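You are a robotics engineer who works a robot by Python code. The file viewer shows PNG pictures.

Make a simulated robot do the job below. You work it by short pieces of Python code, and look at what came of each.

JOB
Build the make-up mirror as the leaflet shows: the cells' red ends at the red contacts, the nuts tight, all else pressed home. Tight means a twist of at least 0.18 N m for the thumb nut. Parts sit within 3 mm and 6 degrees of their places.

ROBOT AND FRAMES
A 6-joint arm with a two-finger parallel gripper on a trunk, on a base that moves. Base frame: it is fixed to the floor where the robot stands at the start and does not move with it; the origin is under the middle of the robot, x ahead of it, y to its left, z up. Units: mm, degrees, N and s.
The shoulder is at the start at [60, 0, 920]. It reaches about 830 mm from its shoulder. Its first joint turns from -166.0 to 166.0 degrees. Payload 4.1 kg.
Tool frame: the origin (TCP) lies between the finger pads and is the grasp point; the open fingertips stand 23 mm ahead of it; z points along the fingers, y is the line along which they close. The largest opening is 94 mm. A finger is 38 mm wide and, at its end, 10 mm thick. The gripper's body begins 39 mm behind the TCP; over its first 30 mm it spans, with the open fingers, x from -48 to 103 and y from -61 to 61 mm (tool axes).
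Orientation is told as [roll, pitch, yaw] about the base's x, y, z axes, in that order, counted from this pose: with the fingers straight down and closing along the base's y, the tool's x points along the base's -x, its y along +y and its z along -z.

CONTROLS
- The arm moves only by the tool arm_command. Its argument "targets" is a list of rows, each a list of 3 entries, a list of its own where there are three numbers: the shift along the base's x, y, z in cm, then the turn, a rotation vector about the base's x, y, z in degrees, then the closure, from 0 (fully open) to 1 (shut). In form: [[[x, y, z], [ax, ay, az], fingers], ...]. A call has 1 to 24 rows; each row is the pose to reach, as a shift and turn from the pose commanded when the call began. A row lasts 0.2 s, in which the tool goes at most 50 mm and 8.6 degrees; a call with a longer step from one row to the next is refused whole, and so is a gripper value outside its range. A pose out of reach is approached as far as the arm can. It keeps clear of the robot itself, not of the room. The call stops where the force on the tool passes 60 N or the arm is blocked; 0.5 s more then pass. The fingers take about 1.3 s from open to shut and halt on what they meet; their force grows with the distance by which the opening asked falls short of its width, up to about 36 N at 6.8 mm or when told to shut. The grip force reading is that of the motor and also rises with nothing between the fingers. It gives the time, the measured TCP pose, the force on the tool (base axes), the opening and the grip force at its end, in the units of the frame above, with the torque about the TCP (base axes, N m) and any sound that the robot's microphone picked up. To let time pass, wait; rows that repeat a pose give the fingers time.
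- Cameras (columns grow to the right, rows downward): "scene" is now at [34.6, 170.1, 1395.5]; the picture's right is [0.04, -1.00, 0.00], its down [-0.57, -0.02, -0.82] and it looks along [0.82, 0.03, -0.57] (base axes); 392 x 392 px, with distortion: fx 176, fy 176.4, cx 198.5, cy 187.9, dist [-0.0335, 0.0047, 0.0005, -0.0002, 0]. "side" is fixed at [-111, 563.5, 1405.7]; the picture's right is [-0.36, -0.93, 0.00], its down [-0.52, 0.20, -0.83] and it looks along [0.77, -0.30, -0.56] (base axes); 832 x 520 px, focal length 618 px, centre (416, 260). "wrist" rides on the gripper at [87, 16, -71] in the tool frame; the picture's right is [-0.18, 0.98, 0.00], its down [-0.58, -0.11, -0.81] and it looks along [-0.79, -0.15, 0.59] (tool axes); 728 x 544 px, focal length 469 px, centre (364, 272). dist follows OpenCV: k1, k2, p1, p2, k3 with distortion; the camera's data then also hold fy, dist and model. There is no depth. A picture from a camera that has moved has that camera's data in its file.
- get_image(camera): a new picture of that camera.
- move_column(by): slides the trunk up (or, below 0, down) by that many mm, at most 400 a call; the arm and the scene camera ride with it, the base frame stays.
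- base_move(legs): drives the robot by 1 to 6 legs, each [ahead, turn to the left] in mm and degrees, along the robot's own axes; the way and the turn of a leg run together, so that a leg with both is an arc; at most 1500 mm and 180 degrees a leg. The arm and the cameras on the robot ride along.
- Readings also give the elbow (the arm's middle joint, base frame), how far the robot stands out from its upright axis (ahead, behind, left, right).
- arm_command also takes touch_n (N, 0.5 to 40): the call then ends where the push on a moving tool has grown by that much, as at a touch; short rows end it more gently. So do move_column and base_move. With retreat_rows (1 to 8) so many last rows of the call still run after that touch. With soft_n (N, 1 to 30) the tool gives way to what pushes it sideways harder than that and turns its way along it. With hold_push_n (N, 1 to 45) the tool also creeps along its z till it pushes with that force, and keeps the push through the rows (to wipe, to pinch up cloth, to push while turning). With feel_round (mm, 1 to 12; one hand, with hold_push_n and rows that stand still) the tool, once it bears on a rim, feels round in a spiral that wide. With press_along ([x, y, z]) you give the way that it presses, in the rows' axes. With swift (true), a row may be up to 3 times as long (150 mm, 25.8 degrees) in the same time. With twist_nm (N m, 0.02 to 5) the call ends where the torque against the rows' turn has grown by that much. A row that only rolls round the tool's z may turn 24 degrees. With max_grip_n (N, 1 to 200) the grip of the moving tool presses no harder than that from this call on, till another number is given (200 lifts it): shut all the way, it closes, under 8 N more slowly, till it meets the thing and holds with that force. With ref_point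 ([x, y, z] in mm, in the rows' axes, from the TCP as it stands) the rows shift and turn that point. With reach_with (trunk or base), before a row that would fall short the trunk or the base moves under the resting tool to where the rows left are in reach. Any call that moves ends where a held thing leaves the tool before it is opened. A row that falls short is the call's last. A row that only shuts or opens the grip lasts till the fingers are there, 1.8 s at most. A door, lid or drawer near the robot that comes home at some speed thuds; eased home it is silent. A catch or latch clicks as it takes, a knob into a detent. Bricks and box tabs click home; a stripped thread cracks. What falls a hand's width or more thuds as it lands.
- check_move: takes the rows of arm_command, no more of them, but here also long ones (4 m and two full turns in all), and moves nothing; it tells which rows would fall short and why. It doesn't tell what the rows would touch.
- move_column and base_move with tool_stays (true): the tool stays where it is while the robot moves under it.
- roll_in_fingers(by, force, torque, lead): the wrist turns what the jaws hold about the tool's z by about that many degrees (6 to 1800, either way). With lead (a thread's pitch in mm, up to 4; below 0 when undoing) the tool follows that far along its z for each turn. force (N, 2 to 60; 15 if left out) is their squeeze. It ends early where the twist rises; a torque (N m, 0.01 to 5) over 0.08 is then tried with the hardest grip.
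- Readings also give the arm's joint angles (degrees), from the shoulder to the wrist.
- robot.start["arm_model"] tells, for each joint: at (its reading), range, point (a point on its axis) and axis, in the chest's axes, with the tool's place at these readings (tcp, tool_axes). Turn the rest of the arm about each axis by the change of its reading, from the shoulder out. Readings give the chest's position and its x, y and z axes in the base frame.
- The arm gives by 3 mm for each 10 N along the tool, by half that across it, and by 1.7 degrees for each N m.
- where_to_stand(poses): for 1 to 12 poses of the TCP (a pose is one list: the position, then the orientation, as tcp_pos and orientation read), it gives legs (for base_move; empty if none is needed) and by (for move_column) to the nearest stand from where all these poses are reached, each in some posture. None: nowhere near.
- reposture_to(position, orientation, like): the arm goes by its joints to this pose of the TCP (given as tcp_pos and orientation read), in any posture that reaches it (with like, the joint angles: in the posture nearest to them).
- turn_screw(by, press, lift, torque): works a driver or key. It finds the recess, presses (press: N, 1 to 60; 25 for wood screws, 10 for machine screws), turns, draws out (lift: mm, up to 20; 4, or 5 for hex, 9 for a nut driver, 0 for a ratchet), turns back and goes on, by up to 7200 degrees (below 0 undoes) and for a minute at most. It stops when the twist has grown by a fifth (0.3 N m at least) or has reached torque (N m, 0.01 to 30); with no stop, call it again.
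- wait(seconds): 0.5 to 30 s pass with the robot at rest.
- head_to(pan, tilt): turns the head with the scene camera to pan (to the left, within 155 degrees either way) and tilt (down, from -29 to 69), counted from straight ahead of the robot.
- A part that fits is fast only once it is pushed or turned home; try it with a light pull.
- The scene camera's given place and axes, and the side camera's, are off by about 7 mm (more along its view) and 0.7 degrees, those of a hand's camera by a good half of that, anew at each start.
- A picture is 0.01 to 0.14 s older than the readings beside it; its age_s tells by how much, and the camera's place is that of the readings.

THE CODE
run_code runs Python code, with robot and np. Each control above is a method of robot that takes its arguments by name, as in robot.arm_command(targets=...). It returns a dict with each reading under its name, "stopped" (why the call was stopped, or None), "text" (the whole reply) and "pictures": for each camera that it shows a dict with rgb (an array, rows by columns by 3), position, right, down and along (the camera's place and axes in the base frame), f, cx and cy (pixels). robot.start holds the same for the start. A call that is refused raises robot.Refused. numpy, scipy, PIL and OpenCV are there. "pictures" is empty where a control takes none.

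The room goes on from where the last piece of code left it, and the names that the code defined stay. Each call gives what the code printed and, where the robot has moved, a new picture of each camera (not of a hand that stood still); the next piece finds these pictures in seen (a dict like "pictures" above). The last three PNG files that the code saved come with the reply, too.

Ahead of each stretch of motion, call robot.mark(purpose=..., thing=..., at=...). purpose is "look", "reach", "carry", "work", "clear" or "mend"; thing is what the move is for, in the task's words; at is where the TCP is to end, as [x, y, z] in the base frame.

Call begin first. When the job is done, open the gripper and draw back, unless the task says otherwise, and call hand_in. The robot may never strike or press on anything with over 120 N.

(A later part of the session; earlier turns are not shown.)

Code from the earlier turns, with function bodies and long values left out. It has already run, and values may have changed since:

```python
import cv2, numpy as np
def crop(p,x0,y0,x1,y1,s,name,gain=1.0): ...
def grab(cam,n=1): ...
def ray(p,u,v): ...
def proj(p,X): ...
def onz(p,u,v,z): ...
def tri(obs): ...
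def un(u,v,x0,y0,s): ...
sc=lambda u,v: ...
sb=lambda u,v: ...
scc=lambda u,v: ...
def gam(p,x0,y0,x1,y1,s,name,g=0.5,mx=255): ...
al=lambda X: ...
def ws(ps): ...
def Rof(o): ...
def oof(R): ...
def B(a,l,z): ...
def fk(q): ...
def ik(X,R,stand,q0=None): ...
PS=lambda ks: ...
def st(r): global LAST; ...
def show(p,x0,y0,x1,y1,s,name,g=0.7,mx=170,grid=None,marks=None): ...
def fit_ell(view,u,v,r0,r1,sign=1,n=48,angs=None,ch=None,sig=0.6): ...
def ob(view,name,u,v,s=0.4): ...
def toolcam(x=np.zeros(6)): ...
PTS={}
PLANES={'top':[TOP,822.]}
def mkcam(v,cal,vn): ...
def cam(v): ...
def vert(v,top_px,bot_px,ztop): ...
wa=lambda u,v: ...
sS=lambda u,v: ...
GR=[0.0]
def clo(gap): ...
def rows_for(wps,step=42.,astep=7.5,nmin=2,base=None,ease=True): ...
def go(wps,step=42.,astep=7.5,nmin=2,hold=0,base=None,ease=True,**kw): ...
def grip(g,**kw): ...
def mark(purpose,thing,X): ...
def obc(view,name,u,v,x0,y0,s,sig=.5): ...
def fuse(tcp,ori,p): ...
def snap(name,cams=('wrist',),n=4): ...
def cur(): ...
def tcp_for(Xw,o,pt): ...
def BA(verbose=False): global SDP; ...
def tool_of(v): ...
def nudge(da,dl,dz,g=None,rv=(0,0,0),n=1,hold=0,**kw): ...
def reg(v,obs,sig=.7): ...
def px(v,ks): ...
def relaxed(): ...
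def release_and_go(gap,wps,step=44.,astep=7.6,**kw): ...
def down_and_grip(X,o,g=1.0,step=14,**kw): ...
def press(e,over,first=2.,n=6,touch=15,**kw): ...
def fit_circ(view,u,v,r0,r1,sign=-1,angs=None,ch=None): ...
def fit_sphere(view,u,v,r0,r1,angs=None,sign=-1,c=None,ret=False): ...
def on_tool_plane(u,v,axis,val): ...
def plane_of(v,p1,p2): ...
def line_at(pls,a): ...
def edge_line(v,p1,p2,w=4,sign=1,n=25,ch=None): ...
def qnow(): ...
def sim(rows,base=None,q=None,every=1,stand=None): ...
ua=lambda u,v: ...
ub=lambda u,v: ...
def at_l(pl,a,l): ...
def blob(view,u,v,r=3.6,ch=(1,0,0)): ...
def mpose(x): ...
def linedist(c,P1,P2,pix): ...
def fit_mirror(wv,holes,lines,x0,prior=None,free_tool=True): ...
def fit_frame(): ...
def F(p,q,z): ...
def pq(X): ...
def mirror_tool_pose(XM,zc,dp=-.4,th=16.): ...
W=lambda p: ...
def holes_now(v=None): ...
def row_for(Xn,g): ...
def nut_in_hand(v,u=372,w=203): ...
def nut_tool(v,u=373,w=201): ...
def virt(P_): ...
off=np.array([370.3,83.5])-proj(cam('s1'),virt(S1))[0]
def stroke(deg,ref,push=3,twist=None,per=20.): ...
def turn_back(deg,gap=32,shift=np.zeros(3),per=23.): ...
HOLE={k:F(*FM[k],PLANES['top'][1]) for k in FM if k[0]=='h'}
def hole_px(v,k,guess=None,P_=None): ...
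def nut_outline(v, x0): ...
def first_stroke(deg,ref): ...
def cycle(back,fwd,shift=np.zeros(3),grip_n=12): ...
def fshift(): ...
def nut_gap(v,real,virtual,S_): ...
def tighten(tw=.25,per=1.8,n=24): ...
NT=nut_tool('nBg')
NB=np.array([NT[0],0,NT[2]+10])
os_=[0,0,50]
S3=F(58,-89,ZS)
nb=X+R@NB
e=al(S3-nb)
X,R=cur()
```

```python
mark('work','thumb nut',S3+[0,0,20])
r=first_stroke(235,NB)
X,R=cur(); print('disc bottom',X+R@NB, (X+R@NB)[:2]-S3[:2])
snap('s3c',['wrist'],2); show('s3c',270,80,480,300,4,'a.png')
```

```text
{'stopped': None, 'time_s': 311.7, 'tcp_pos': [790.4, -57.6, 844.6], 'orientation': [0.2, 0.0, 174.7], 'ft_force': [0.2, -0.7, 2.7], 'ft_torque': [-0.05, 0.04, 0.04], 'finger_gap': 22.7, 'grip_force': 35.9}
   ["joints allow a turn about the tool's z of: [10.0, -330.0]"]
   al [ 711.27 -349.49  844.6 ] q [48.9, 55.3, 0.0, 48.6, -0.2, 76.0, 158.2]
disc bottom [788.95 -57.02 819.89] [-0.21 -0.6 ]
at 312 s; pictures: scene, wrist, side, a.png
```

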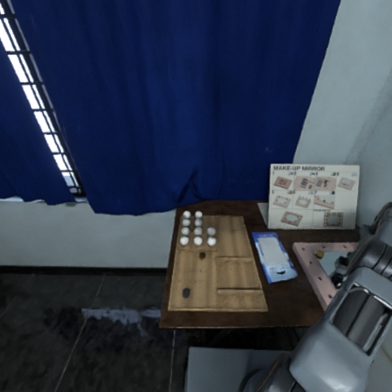

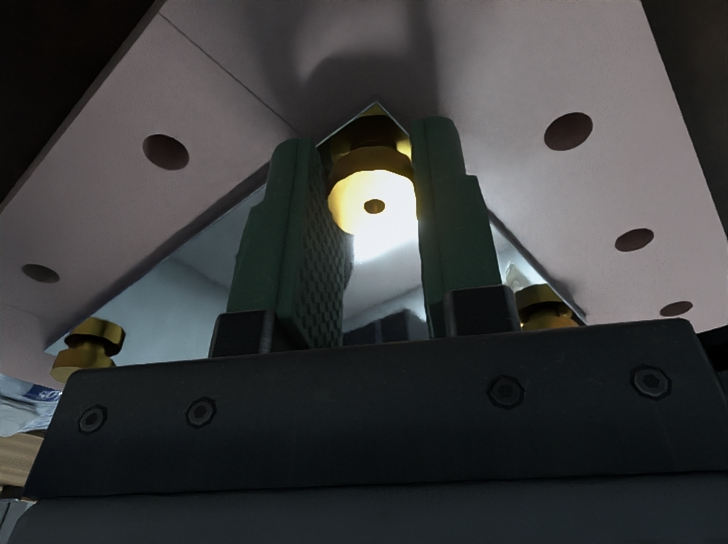

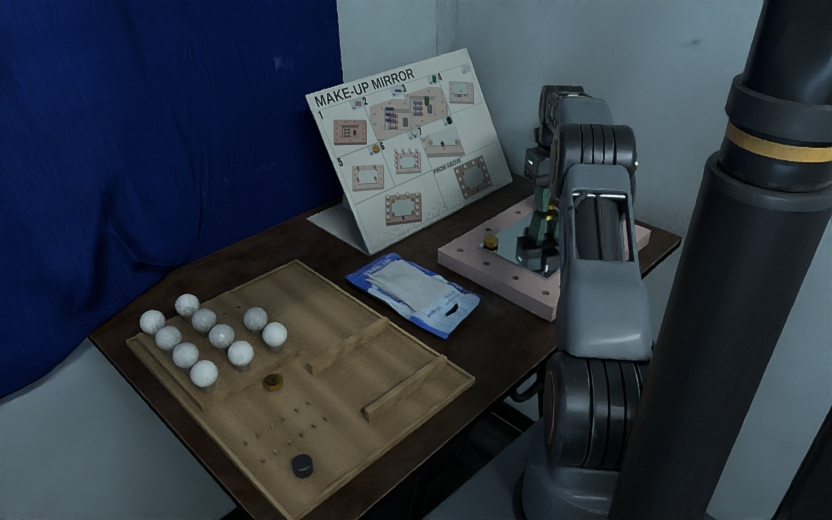

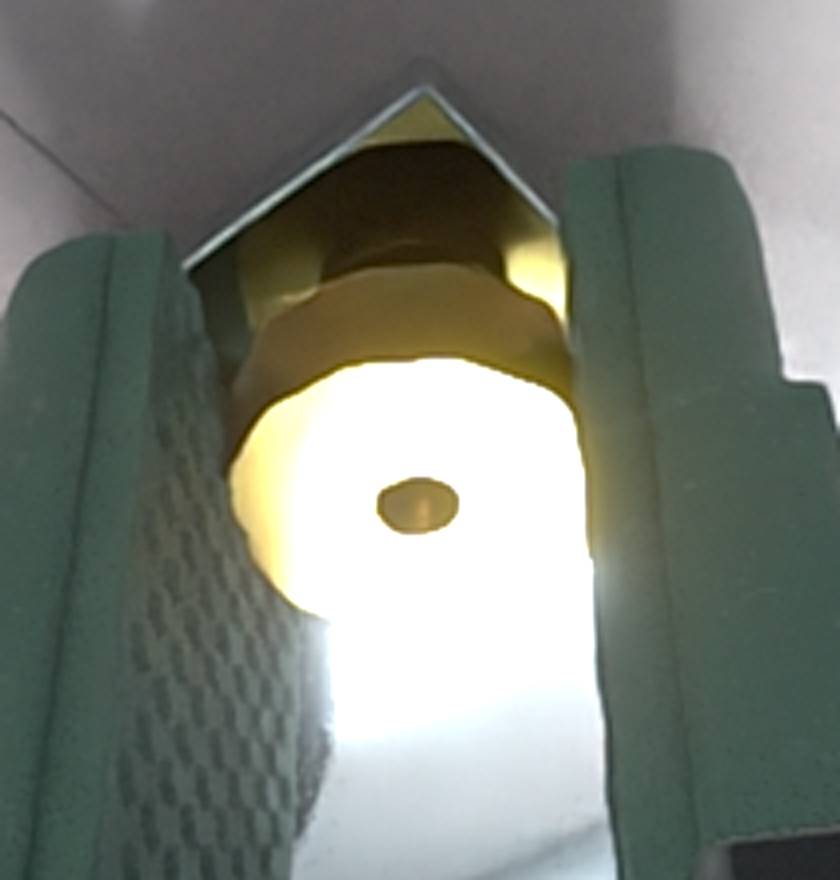

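```python
X,R=cur()
sh=R@np.array([NT[0],0,0])
for i in range(4):
    r=cycle(235,235,sh)
    if r['stopped'] or abs(r['ft_torque'][2])>.09: print('stop',i); break
    sh=fshift()
snap('s3d',['wrist'],2); show('s3d',270,80,480,300,4,'a.png')
```

```text
{'stopped': None, 'time_s': 318.3, 'tcp_pos': [790.6, -56.3, 844.5], 'orientation': [-0.1, 0.0, 175.1], 'ft_force': [-0.1, 0.6, 0.1], 'ft_torque': [-0.02, -0.03, 0.01], 'finger_gap': 23.3, 'grip_force': 10.3}
   ["joints allow a turn about the tool's z of: [10.0, -330.0]"]
   al [ 711.94 -348.36  844.5 ] q [49.0, 55.3, 0.0, 48.8, 0.0, 75.9, 157.9]
{'stopped': None, 'time_s': 325.2, 'tcp_pos': [789.6, -56.0, 844.1], 'orientation': [0.2, -0.1, 174.7], 'ft_force': [0.1, 0.3, 0.7], 'ft_torque': [0.01, -0.02, -0.02], 'finger_gap': 23.3, 'grip_force': 10.4}
   ["joints allow a turn about the tool's z of: [10.0, -330.0]"]
   al [ 711.13 -347.71  844.1 ] q [49.0, 55.1, 0.0, 49.0, -0.2, 75.8, 158.3]
{'stopped': None, 'time_s': 331.8, 'tcp_pos': [791.5, -56.7, 843.8], 'orientation': [0.2, -0.1, 174.6], 'ft_force': [1.5, -2.9, 0.1], 'ft_torque': [0.01, -0.01, 0.02], 'finger_gap': 23.3, 'grip_force': 10.0}
   ["joints allow a turn about the tool's z of: [10.0, -330.0]"]
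   al [ 712.63 -349.07  843.8 ] q [48.9, 55.1, 0.0, 49.2, -0.2, 75.6, 158.4]
{'stopped': None, 'time_s': 338.9, 'tcp_pos': [791.6, -56.8, 843.6], 'orientation': [0.0, 0.1, 174.8], 'ft_force': [-1.2, 0.6, -2.1], 'ft_torque': [0.01, -0.03, -0.02], 'finger_gap': 23.3, 'grip_force': 10.0}
   ["joints allow a turn about the tool's z of: [10.0, -330.0]"]
   al [ 712.68 -349.2   843.6 ] q [49.1, 55.2, 0.0, 49.1, 0.1, 75.6, 158.0]
at 339 s; pictures: scene, wrist, side, a.png
```

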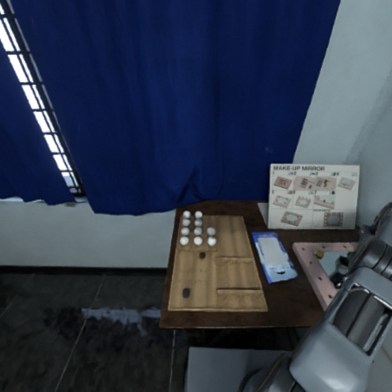

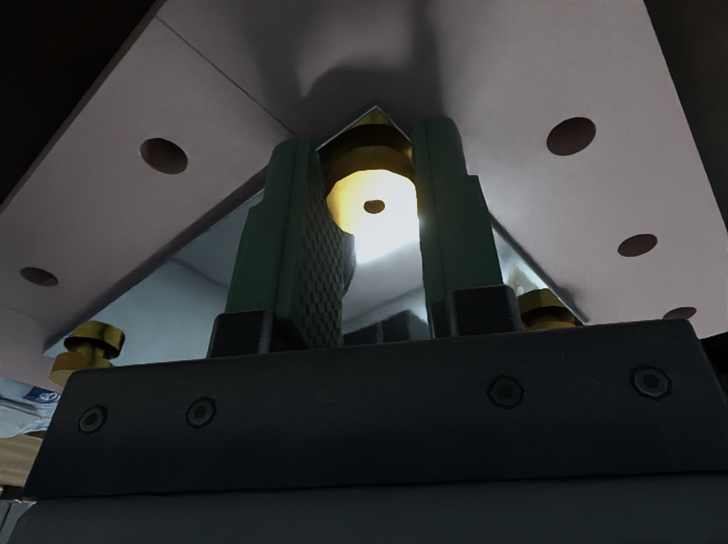

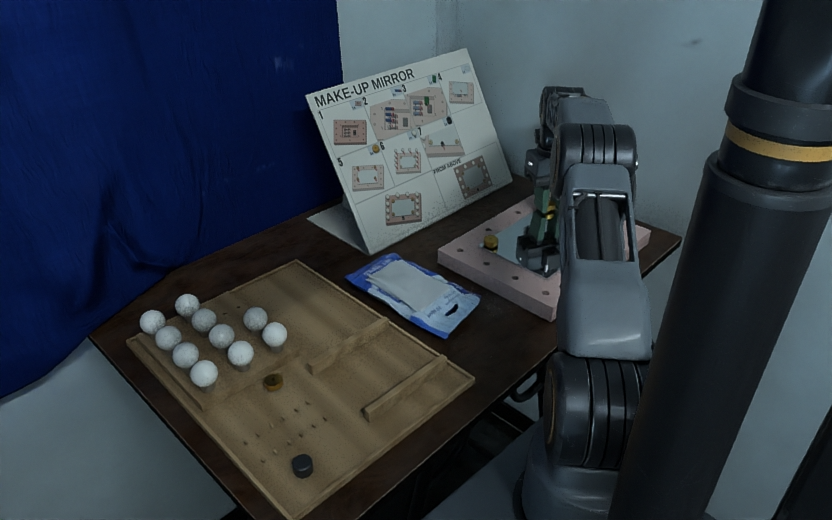

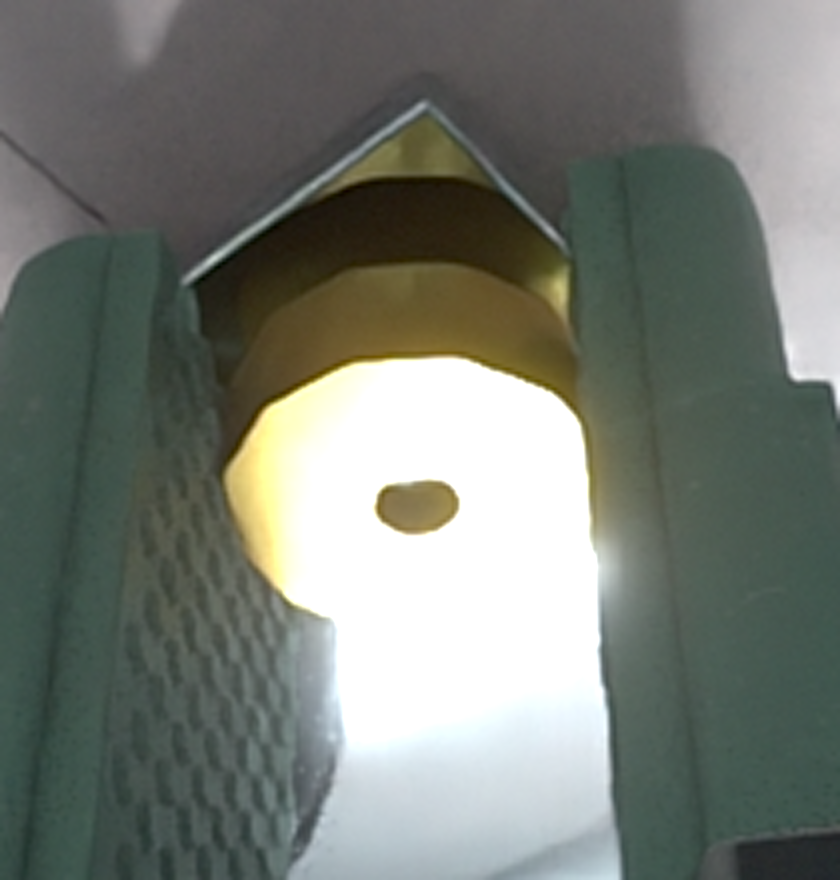

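```python
r=cycle(235,235,fshift())
snap('s3e',['wrist'],2); show('s3e',270,80,480,300,4,'a.png')
```

```text
{'stopped': None, 'time_s': 346.2, 'tcp_pos': [790.1, -56.6, 843.8], 'orientation': [0.3, 0.2, 175.0], 'ft_force': [0.5, 0.1, 1.6], 'ft_torque': [0.04, 0.02, -0.02], 'finger_gap': 23.3, 'grip_force': 9.5}
   ["joints allow a turn about the tool's z of: [10.0, -330.0]"]
   al [ 711.37 -348.46  843.8 ] q [49.0, 55.0, 0.0, 49.2, -0.2, 75.5, 158.0]
at 346 s; pictures: scene, wrist, side, a.png
```

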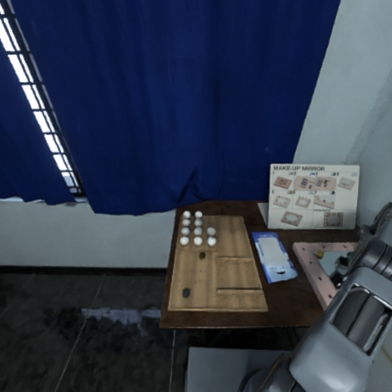

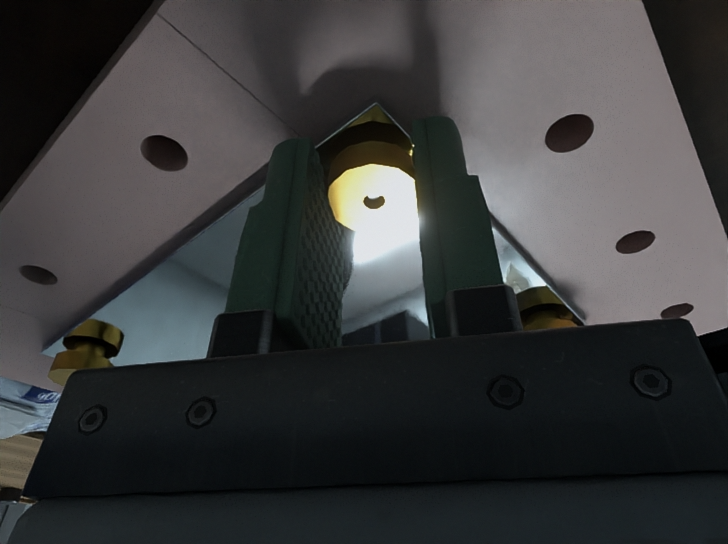

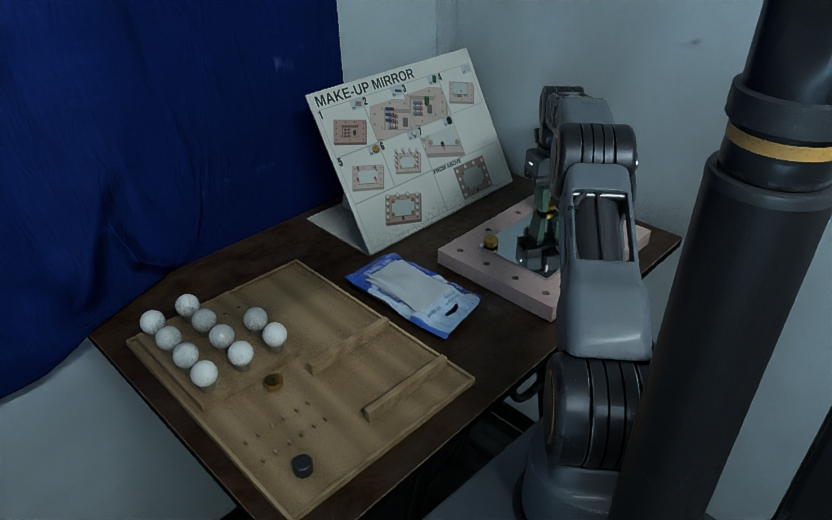

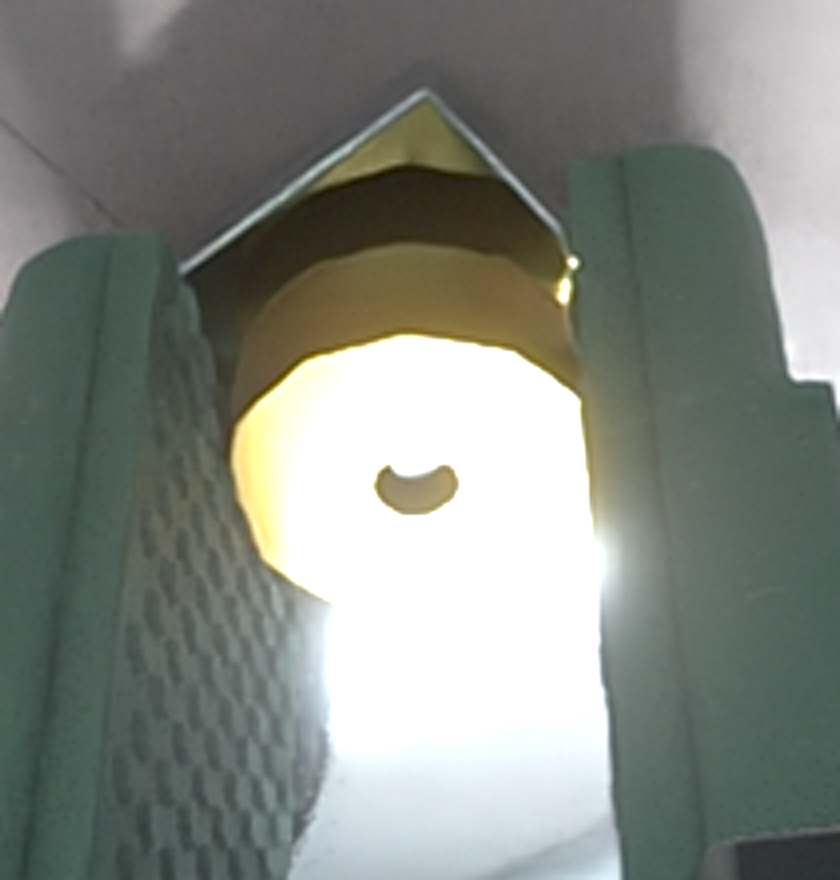

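```python
def regrip(back,shift=np.zeros(3)):
    s=(np.array(shift)/10).tolist(); g=clo(31); nb=int(np.ceil((back-8)/23.5))
    rows=[[[0,0,0],[0,0,0],g],[s,[0,0,8],g]]+[[s,[0,0,8+(back-8)*(i+1)/nb],g] for i in range(nb)]+[[s,[0,0,back],1.]]
    r=robot.arm_command(targets=rows,max_grip_n=200); GR[0]=1.; st(r); return r
r=regrip(180,fshift())
r=tighten(.2,5,24)
snap('s3f',['wrist'],2); show('s3f',270,80,480,300,4,'a.png')
```

```text
{'stopped': None, 'time_s': 350.0, 'tcp_pos': [790.3, -57.2, 843.7], 'orientation': [0.1, 0.0, -4.7], 'ft_force': [0.1, 0.1, -0.8], 'ft_torque': [-0.01, -0.03, 0.0], 'finger_gap': 22.9, 'grip_force': 35.9}
   ["joints allow a turn about the tool's z of: [190.0, -150.0]"]
   al [ 711.33 -349.09  843.7 ] q [49.0, 55.5, 0.0, 48.5, 0.0, 76.1, -22.3]
{'stopped': None, 'time_s': 356.3, 'tcp_pos': [790.1, -57.3, 843.5], 'orientation': [0.1, 0.1, -124.6], 'ft_force': [0.2, -0.4, 0.0], 'ft_torque': [-0.03, -0.06, 0.16], 'finger_gap': 22.7, 'grip_force': 36.5}
   ["joints allow a turn about the tool's z of: [70.0, -270.0]"]
   al [ 711.1 -349.1  843.5] q [49.1, 55.2, 0.0, 49.0, 0.1, 75.7, 97.5]
at 356 s; pictures: scene, wrist, side, a.png
```

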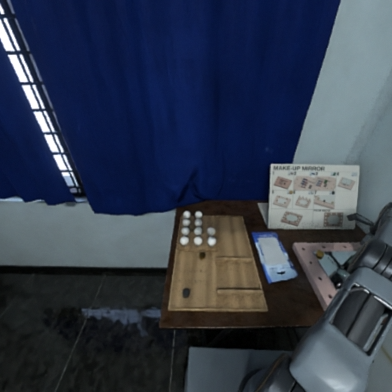

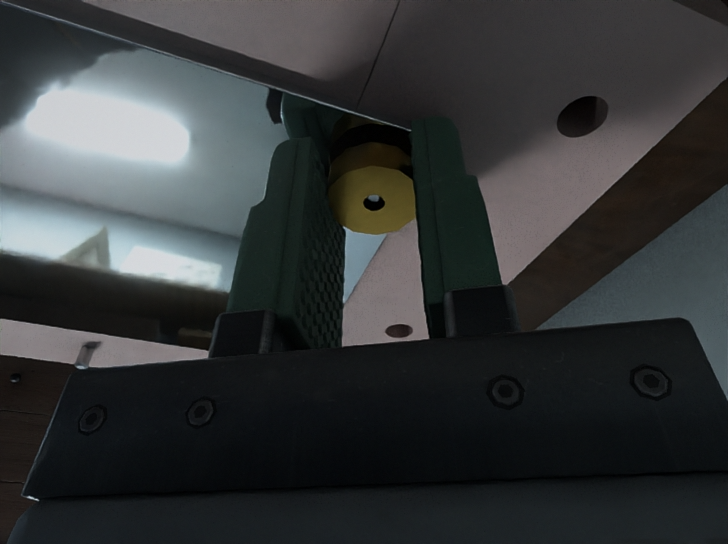

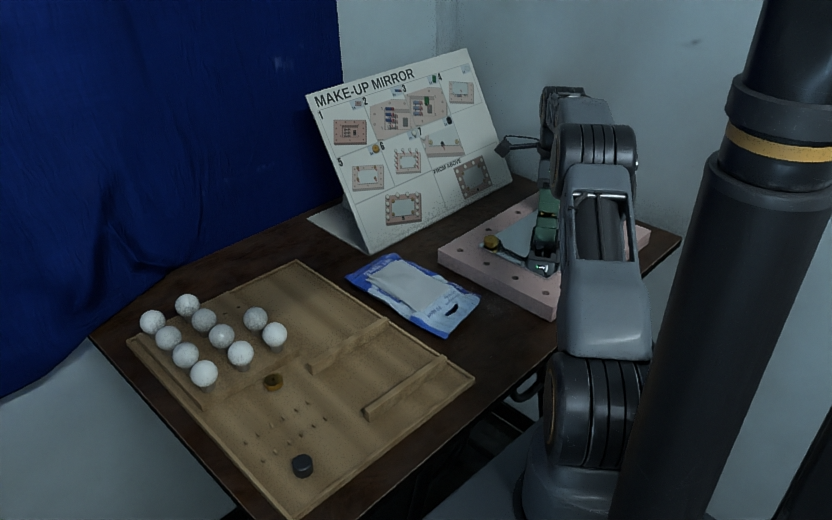

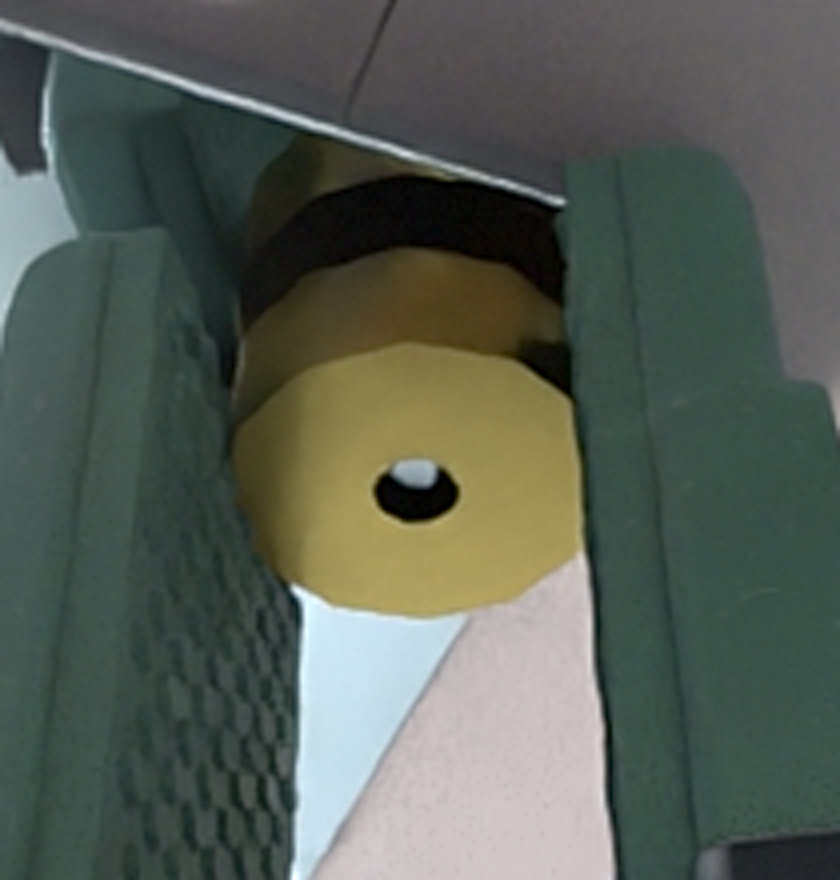

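```python
r=tighten(.13,2.5,7)
print([l for l in r['text'].split('\n') if 'heard' in l or 'sound' in l])
```

```text
{'stopped': None, 'time_s': 358.0, 'tcp_pos': [790.1, -57.2, 843.5], 'orientation': [0.2, 0.1, -142.5], 'ft_force': [-0.8, 0.3, 0.0], 'ft_torque': [0.02, 0.08, 0.17], 'finger_gap': 22.7, 'grip_force': 35.8}
   ["joints allow a turn about the tool's z of: [50.0, -280.0]"]
   al [ 711.14 -349.01  843.5 ] q [49.1, 55.2, 0.0, 49.0, 0.1, 75.7, 115.3]
[]
at 358 s; pictures: scene, wrist, side
```

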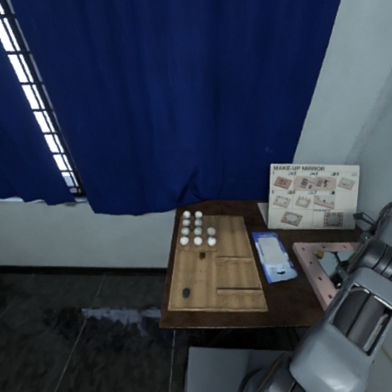

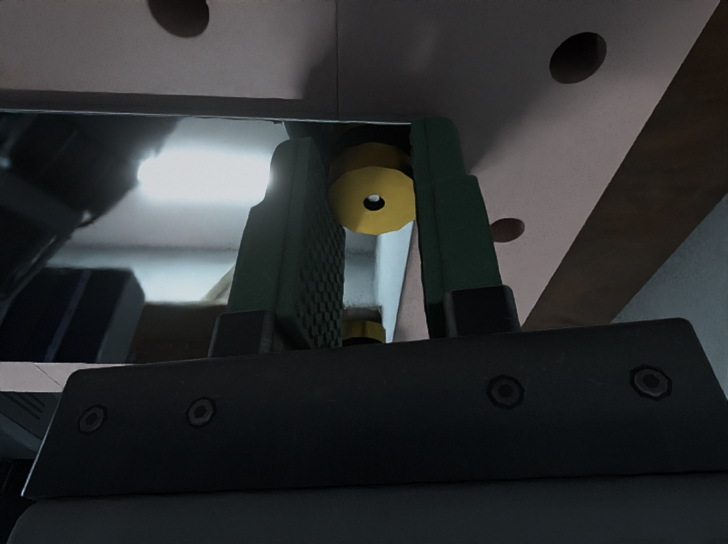

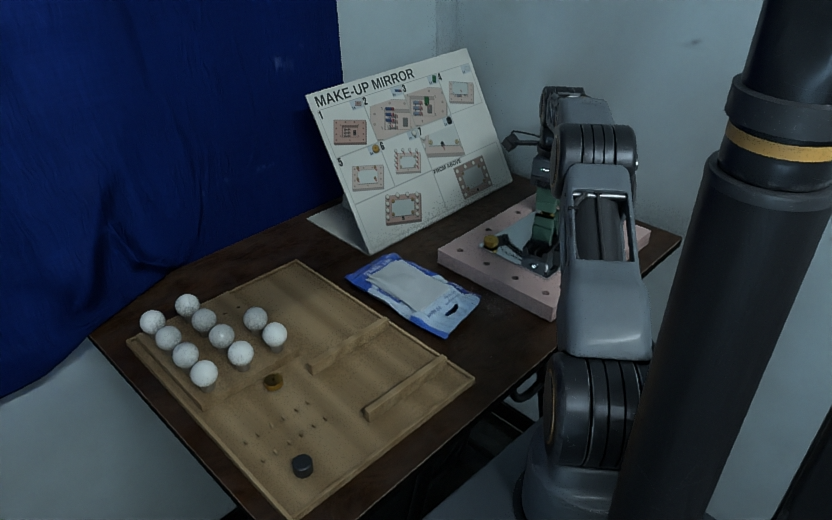

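```python
snap('s3g',['wrist'],3); show('s3g',310,130,440,250,7,'a.png'); show('s3f',310,130,440,250,7,'b.png')
print(r['text'])
```

```text
time_s: 358.0
tcp_pos: [790.1, -57.2, 843.5]
orientation: [0.2, 0.1, -142.5]
ft_force: [-0.8, 0.3, 0.0]
ft_torque: [0.02, 0.08, 0.17]
finger_gap: 22.7
grip_force: 35.8
joint angles: [49.1, 55.2, 0.0, 49.0, 0.1, 75.7, 115.3]
elbow: [490.9, 96.4, 1067.4]
joints allow a turn about the tool's z of: [50.0, -280.0]
trunk travel left (down, up): [-350.0, 240.0]
robot x, y, heading: [191.1, 200.9, 21.9]
stands out: [577.0, 257.0, 280.0, 516.0]
chest position: [189.4, 200.5, 919.9]
chest axes: [[0.9279, 0.3729, 0.0], [-0.3729, 0.9279, 0.0], [0.0, 0.0, 1.0]]
head pan, tilt: [2.3, 35.0]
at 358 s; pictures: a.png, b.png
```

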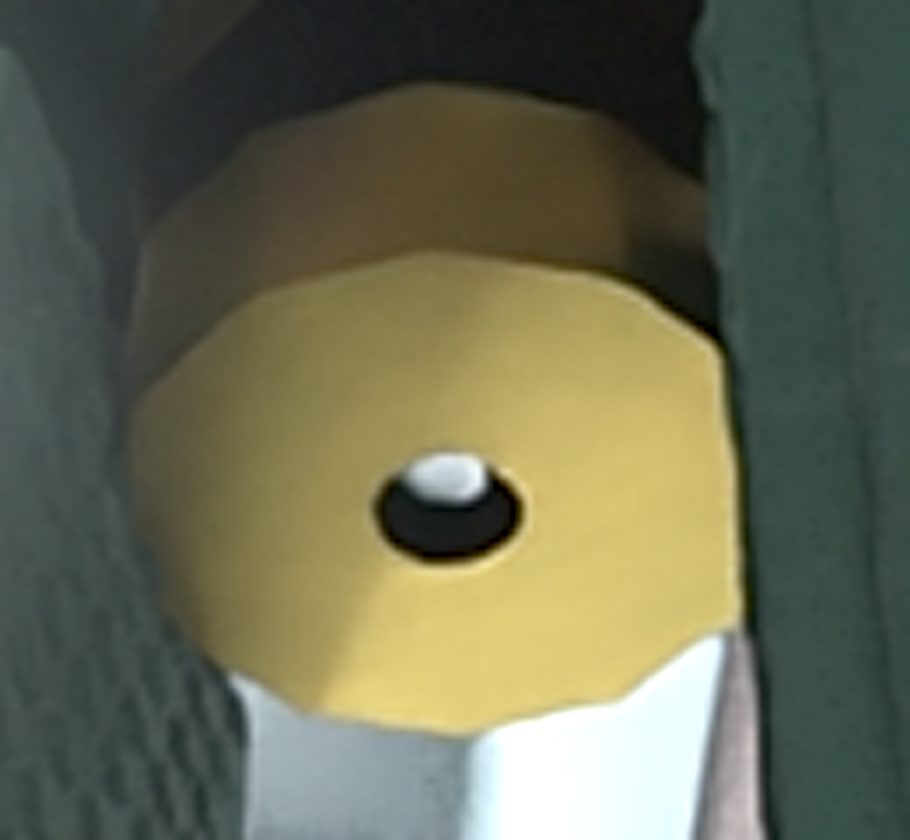

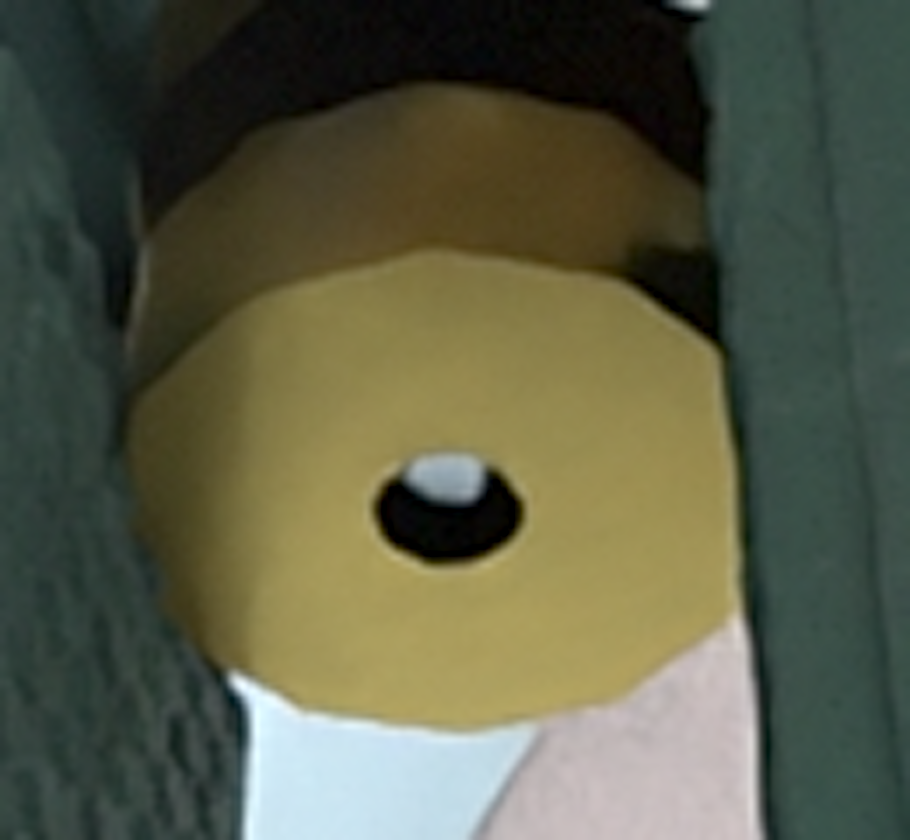

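```python
r=tighten(.1,2.5,14)
print([l for l in r['text'].split('\n') if 'heard' in l or 'sound' in l])
snap('s3h',['wrist'],2); show('s3h',310,130,440,250,7,'a.png')
```

```text
{'stopped': None, 'time_s': 363.4, 'tcp_pos': [790.1, -57.2, 843.5], 'orientation': [0.0, 0.0, -177.0], 'ft_force': [-1.1, 0.8, -0.3], 'ft_torque': [0.01, -0.02, 0.16], 'finger_gap': 22.7, 'grip_force': 35.6}
   ["joints allow a turn about the tool's z of: [20.0, -320.0]"]
   al [ 711.14 -349.01  843.5 ] q [49.1, 55.3, 0.0, 48.8, 0.1, 75.9, 149.9]
[]
at 363 s; pictures: scene, wrist, side, a.png
```

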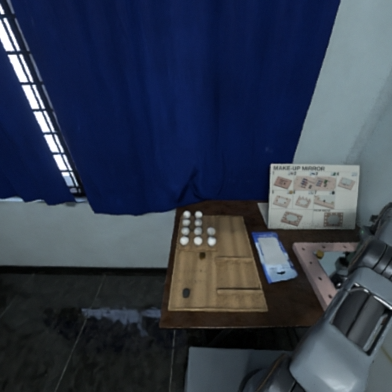

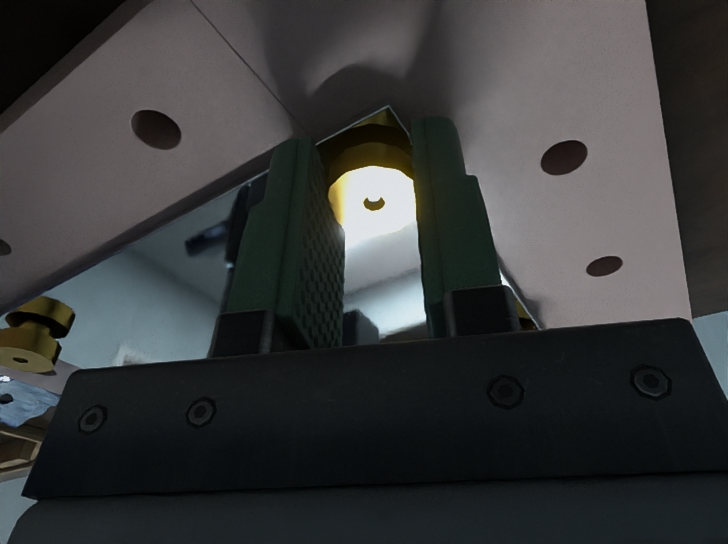

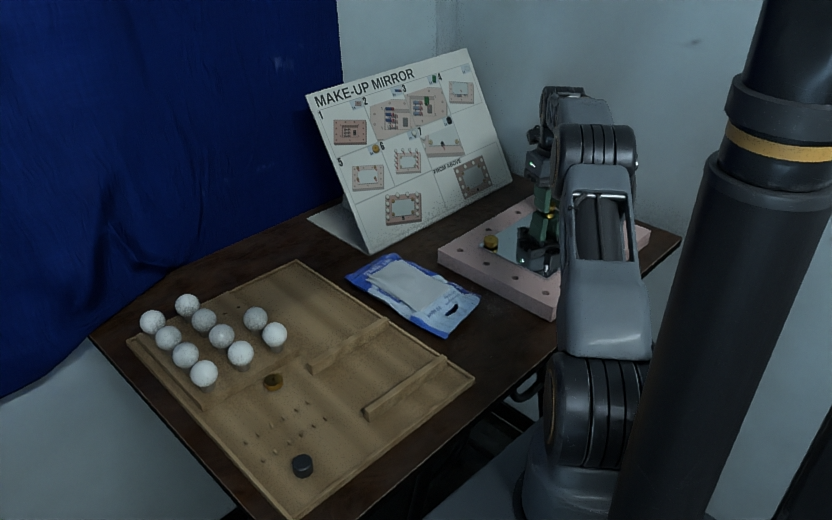

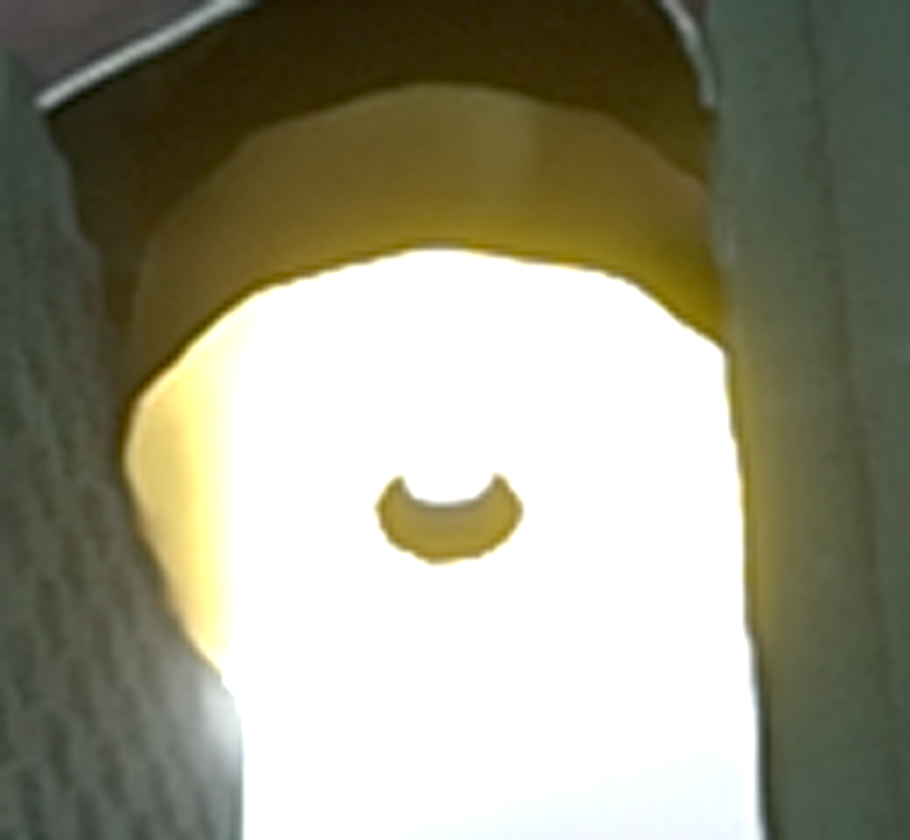

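```python
g=robot.get_image(camera='wrist'); print([k for k in g]); print(g['text'])
for v in('s3f','s3g','s3h'):
    print(v,[ (k,proj(cam(v),HOLE[k])[0].round(1)) for k in HOLE if 0<proj(cam(v),HOLE[k])[0][0]<728 and 0<proj(cam(v),HOLE[k])[0][1]<400])
show('s3f',320,100,430,190,8,'a.png',g=.6); show('s3h',320,90,430,180,8,'b.png',g=.6)
```

```text
['stopped', 'text', 'taken', 'pictures']
taken
s3f [('hR4', array([580.1, 115.4])), ('hR3', array([464.1, 252. ])), ('hR2', array([397.6, 330.2])), ('hR1', array([354.6, 380.9]))]
s3g [('hF3', array([174.8,   6.9])), ('hR4', array([573.8,  57.5])), ('hR3', array([503.3, 228.9])), ('hR2', array([465.8, 320.1])), ('hR1', array([442.5, 376.7]))]
s3h [('hL3', array([ 42.7, 371.5])), ('hF3', array([154.9, 130.7])), ('hR3', array([562.2, 157.9])), ('hR2', array([602.8, 265.8])), ('hR1', array([628. , 332.7]))]
at 363 s; pictures: a.png, b.png
```

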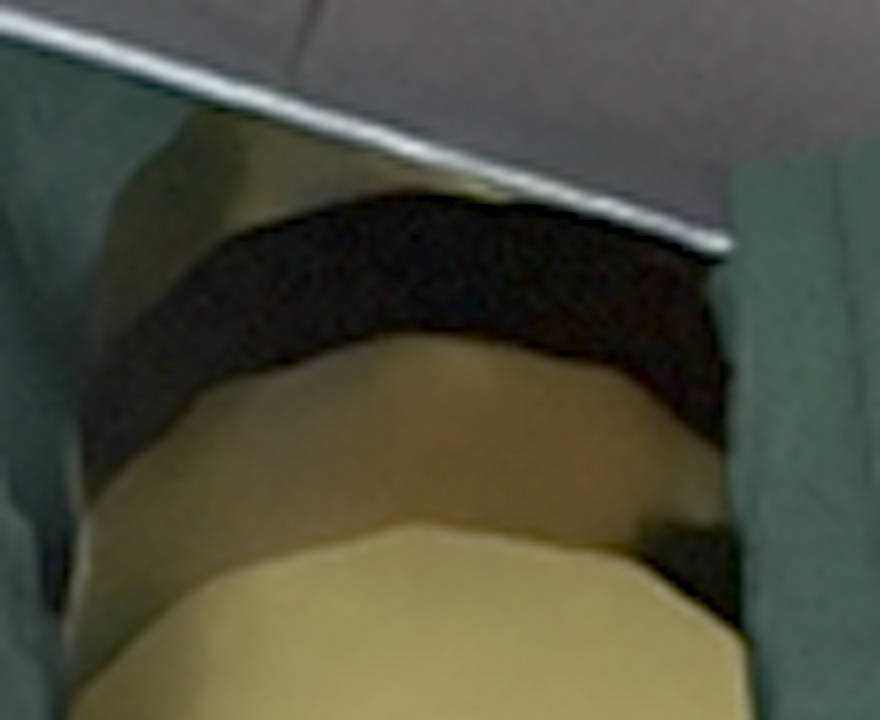

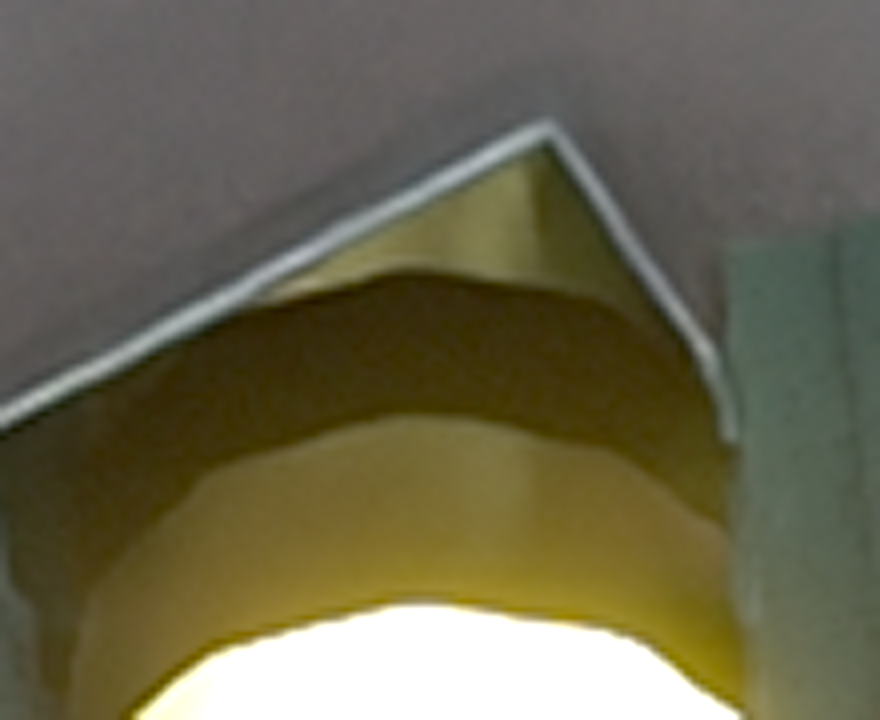

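```python
print('gap f',nut_gap('s3f',np.array([372.5,141.6]),np.array([371.3,123.75]),S3),'gap h',nut_gap('s3h',np.array([372.5,141.5]),np.array([371.9,123.75]),S3))
r=robot.wait(seconds=0.5); st(r)
```

```text
gap f 3.67 gap h 3.65
{'stopped': None, 'time_s': 363.9, 'tcp_pos': [790.1, -57.2, 843.5], 'orientation': [-0.2, 0.0, -177.5], 'ft_force': [-0.9, 0.5, 0.8], 'ft_torque': [-0.03, -0.01, 0.07], 'finger_gap': 22.7, 'grip_force': 35.8}
   ['mean force: [-0.78, 0.32, -0.1]']
   al [ 711.14 -349.01  843.5 ] q [49.1, 55.3, 0.0, 48.8, 0.1, 75.9, 150.2]
at 364 s; pictures: scene, wrist, side
```

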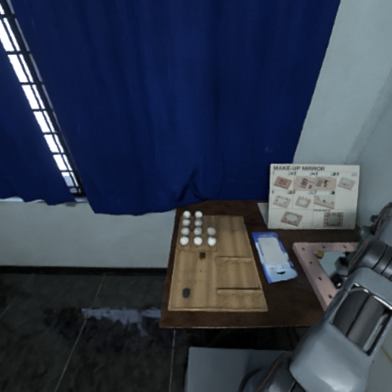

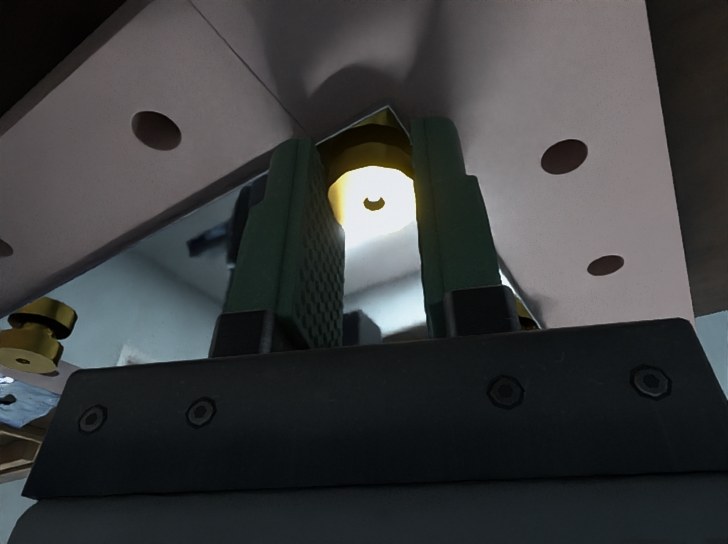

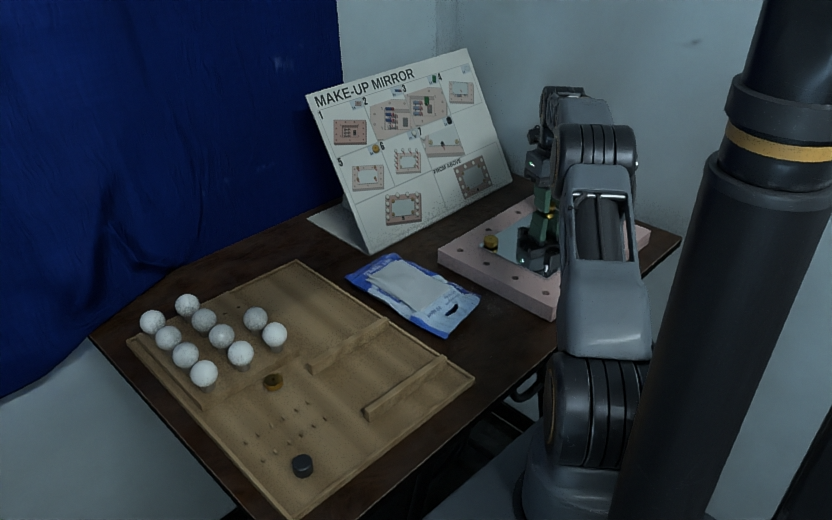

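```python
mark('work','thumb nut',S3+[0,0,18.3])
r=robot.roll_in_fingers(by=120,force=25,torque=0.25,lead=0.8); st(r)
snap('s3i',['wrist'],2); show('s3i',300,90,450,250,6,'a.png')
```

```text
{'stopped': 'the twist at the wrist rose to the torque asked for', 'time_s': 385.2, 'tcp_pos': [789.5, -57.6, 842.5], 'orientation': [0.0, -0.2, -97.4], 'ft_force': [0.5, -0.1, -0.4], 'ft_torque': [-0.02, -0.02, 0.01], 'finger_gap': 35.9, 'grip_force': 0.0}
   ['mean force: [0.0, -0.14, 0.0]', 'fingers rolled: 66.0', 'strokes: 2']
   al [ 710.43 -349.16  842.5 ] q [49.1, 55.4, 0.0, 48.8, -0.1, 75.8, 70.3]
at 385 s; pictures: scene, wrist, side, a.png
```

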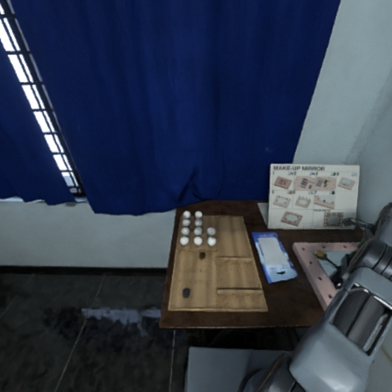

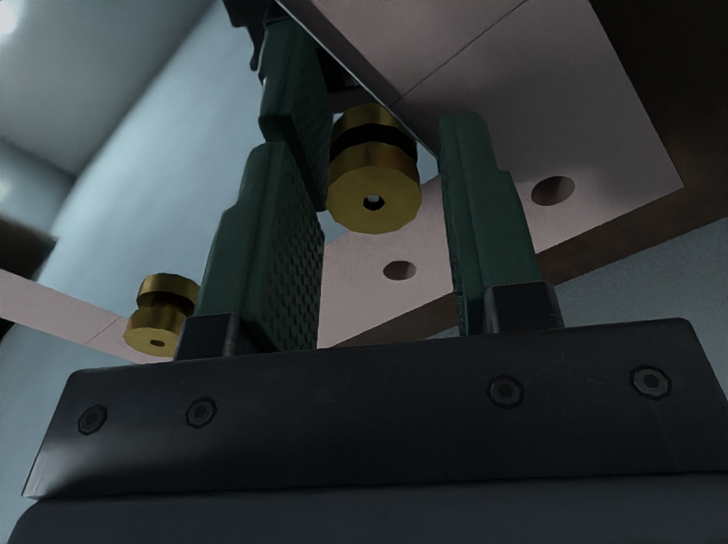

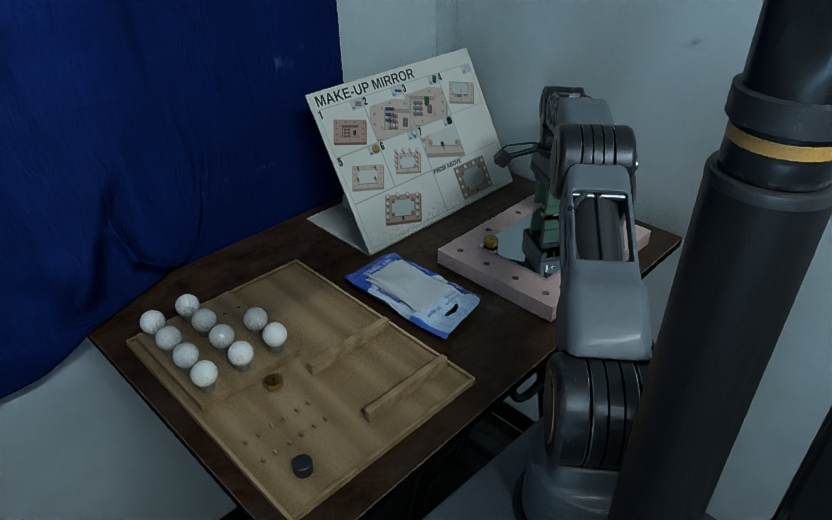

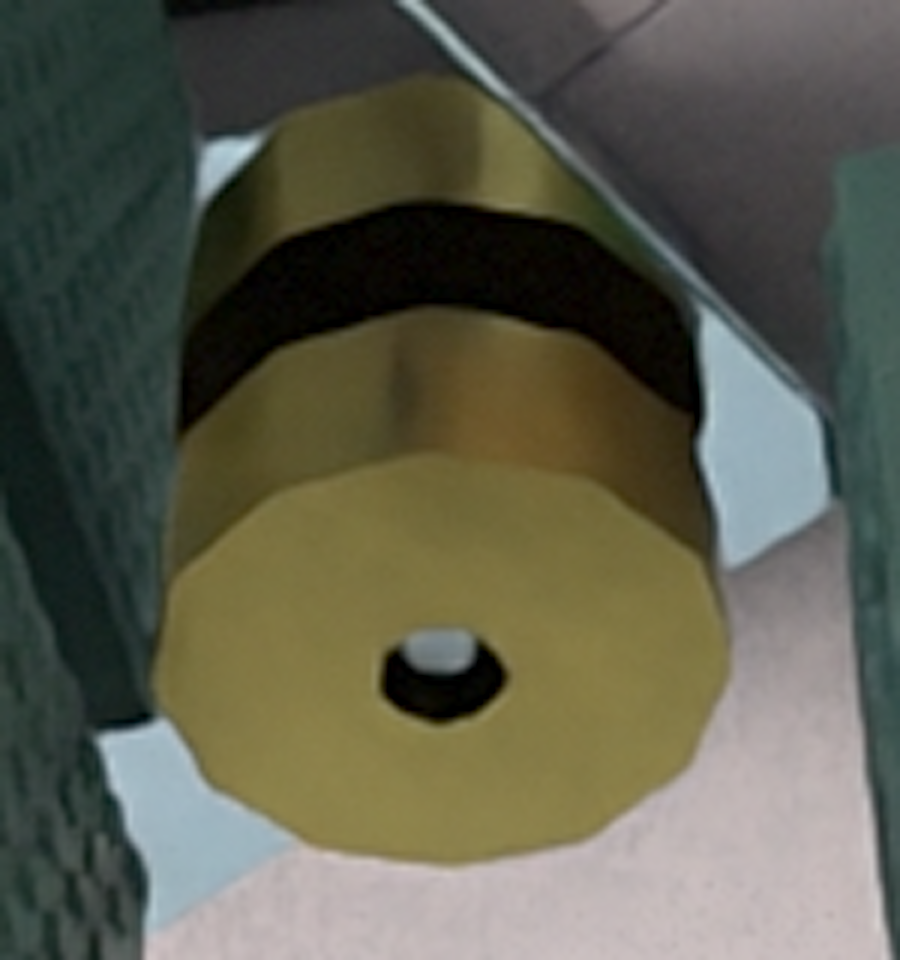

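```python
print('gap i',nut_gap('s3i',np.array([371.7,140.8]),np.array([370.8,123.8]),S3))
print([k for k in PTS if 'n' in k[:1]], PLANES.get('nut'))
GR[0]=clo(35.9)
X,R=cur()
NA=B(697,282,799.2); oA=[0,0,23.5]
mark('reach','thumb nut',NA+[0,0,15.2])
a0=al(X)
r=go([(X+[0,0,26],None,None),(B(700,-290,900),[0,0,-84],None),(B(690,200,895),[0,0,15],None),(B(696,280,862),oA,None),(B(696,282,846),oA,None)],step=48,astep=8.3)
snap('nA',['wrist'],2)
print(proj(cam('nA'),NA))
```

```text
gap i 3.48
['nutA', 'nutB', 'nutC', 'nutD'] [{'nutC', 'nutA', 'nutD', 'nutB'}, np.float64(799.2308947988064)]
{'stopped': None, 'time_s': 390.1, 'tcp_pos': [541.5, 523.2, 845.6], 'orientation': [-0.1, 0.0, 23.5], 'ft_force': [0.3, -0.6, -0.3], 'ft_torque': [-0.02, -0.01, -0.01], 'finger_gap': 35.9, 'grip_force': 0.1}
   ["joints allow a turn about the tool's z of: [150.0, -190.0]"]
   al [698.06 282.25 845.6 ] q [-23.6, 18.8, 0.0, 109.6, -0.1, 51.6, 22.1]
[[370.34 128.56]]
at 390 s; pictures: scene, wrist, side
```

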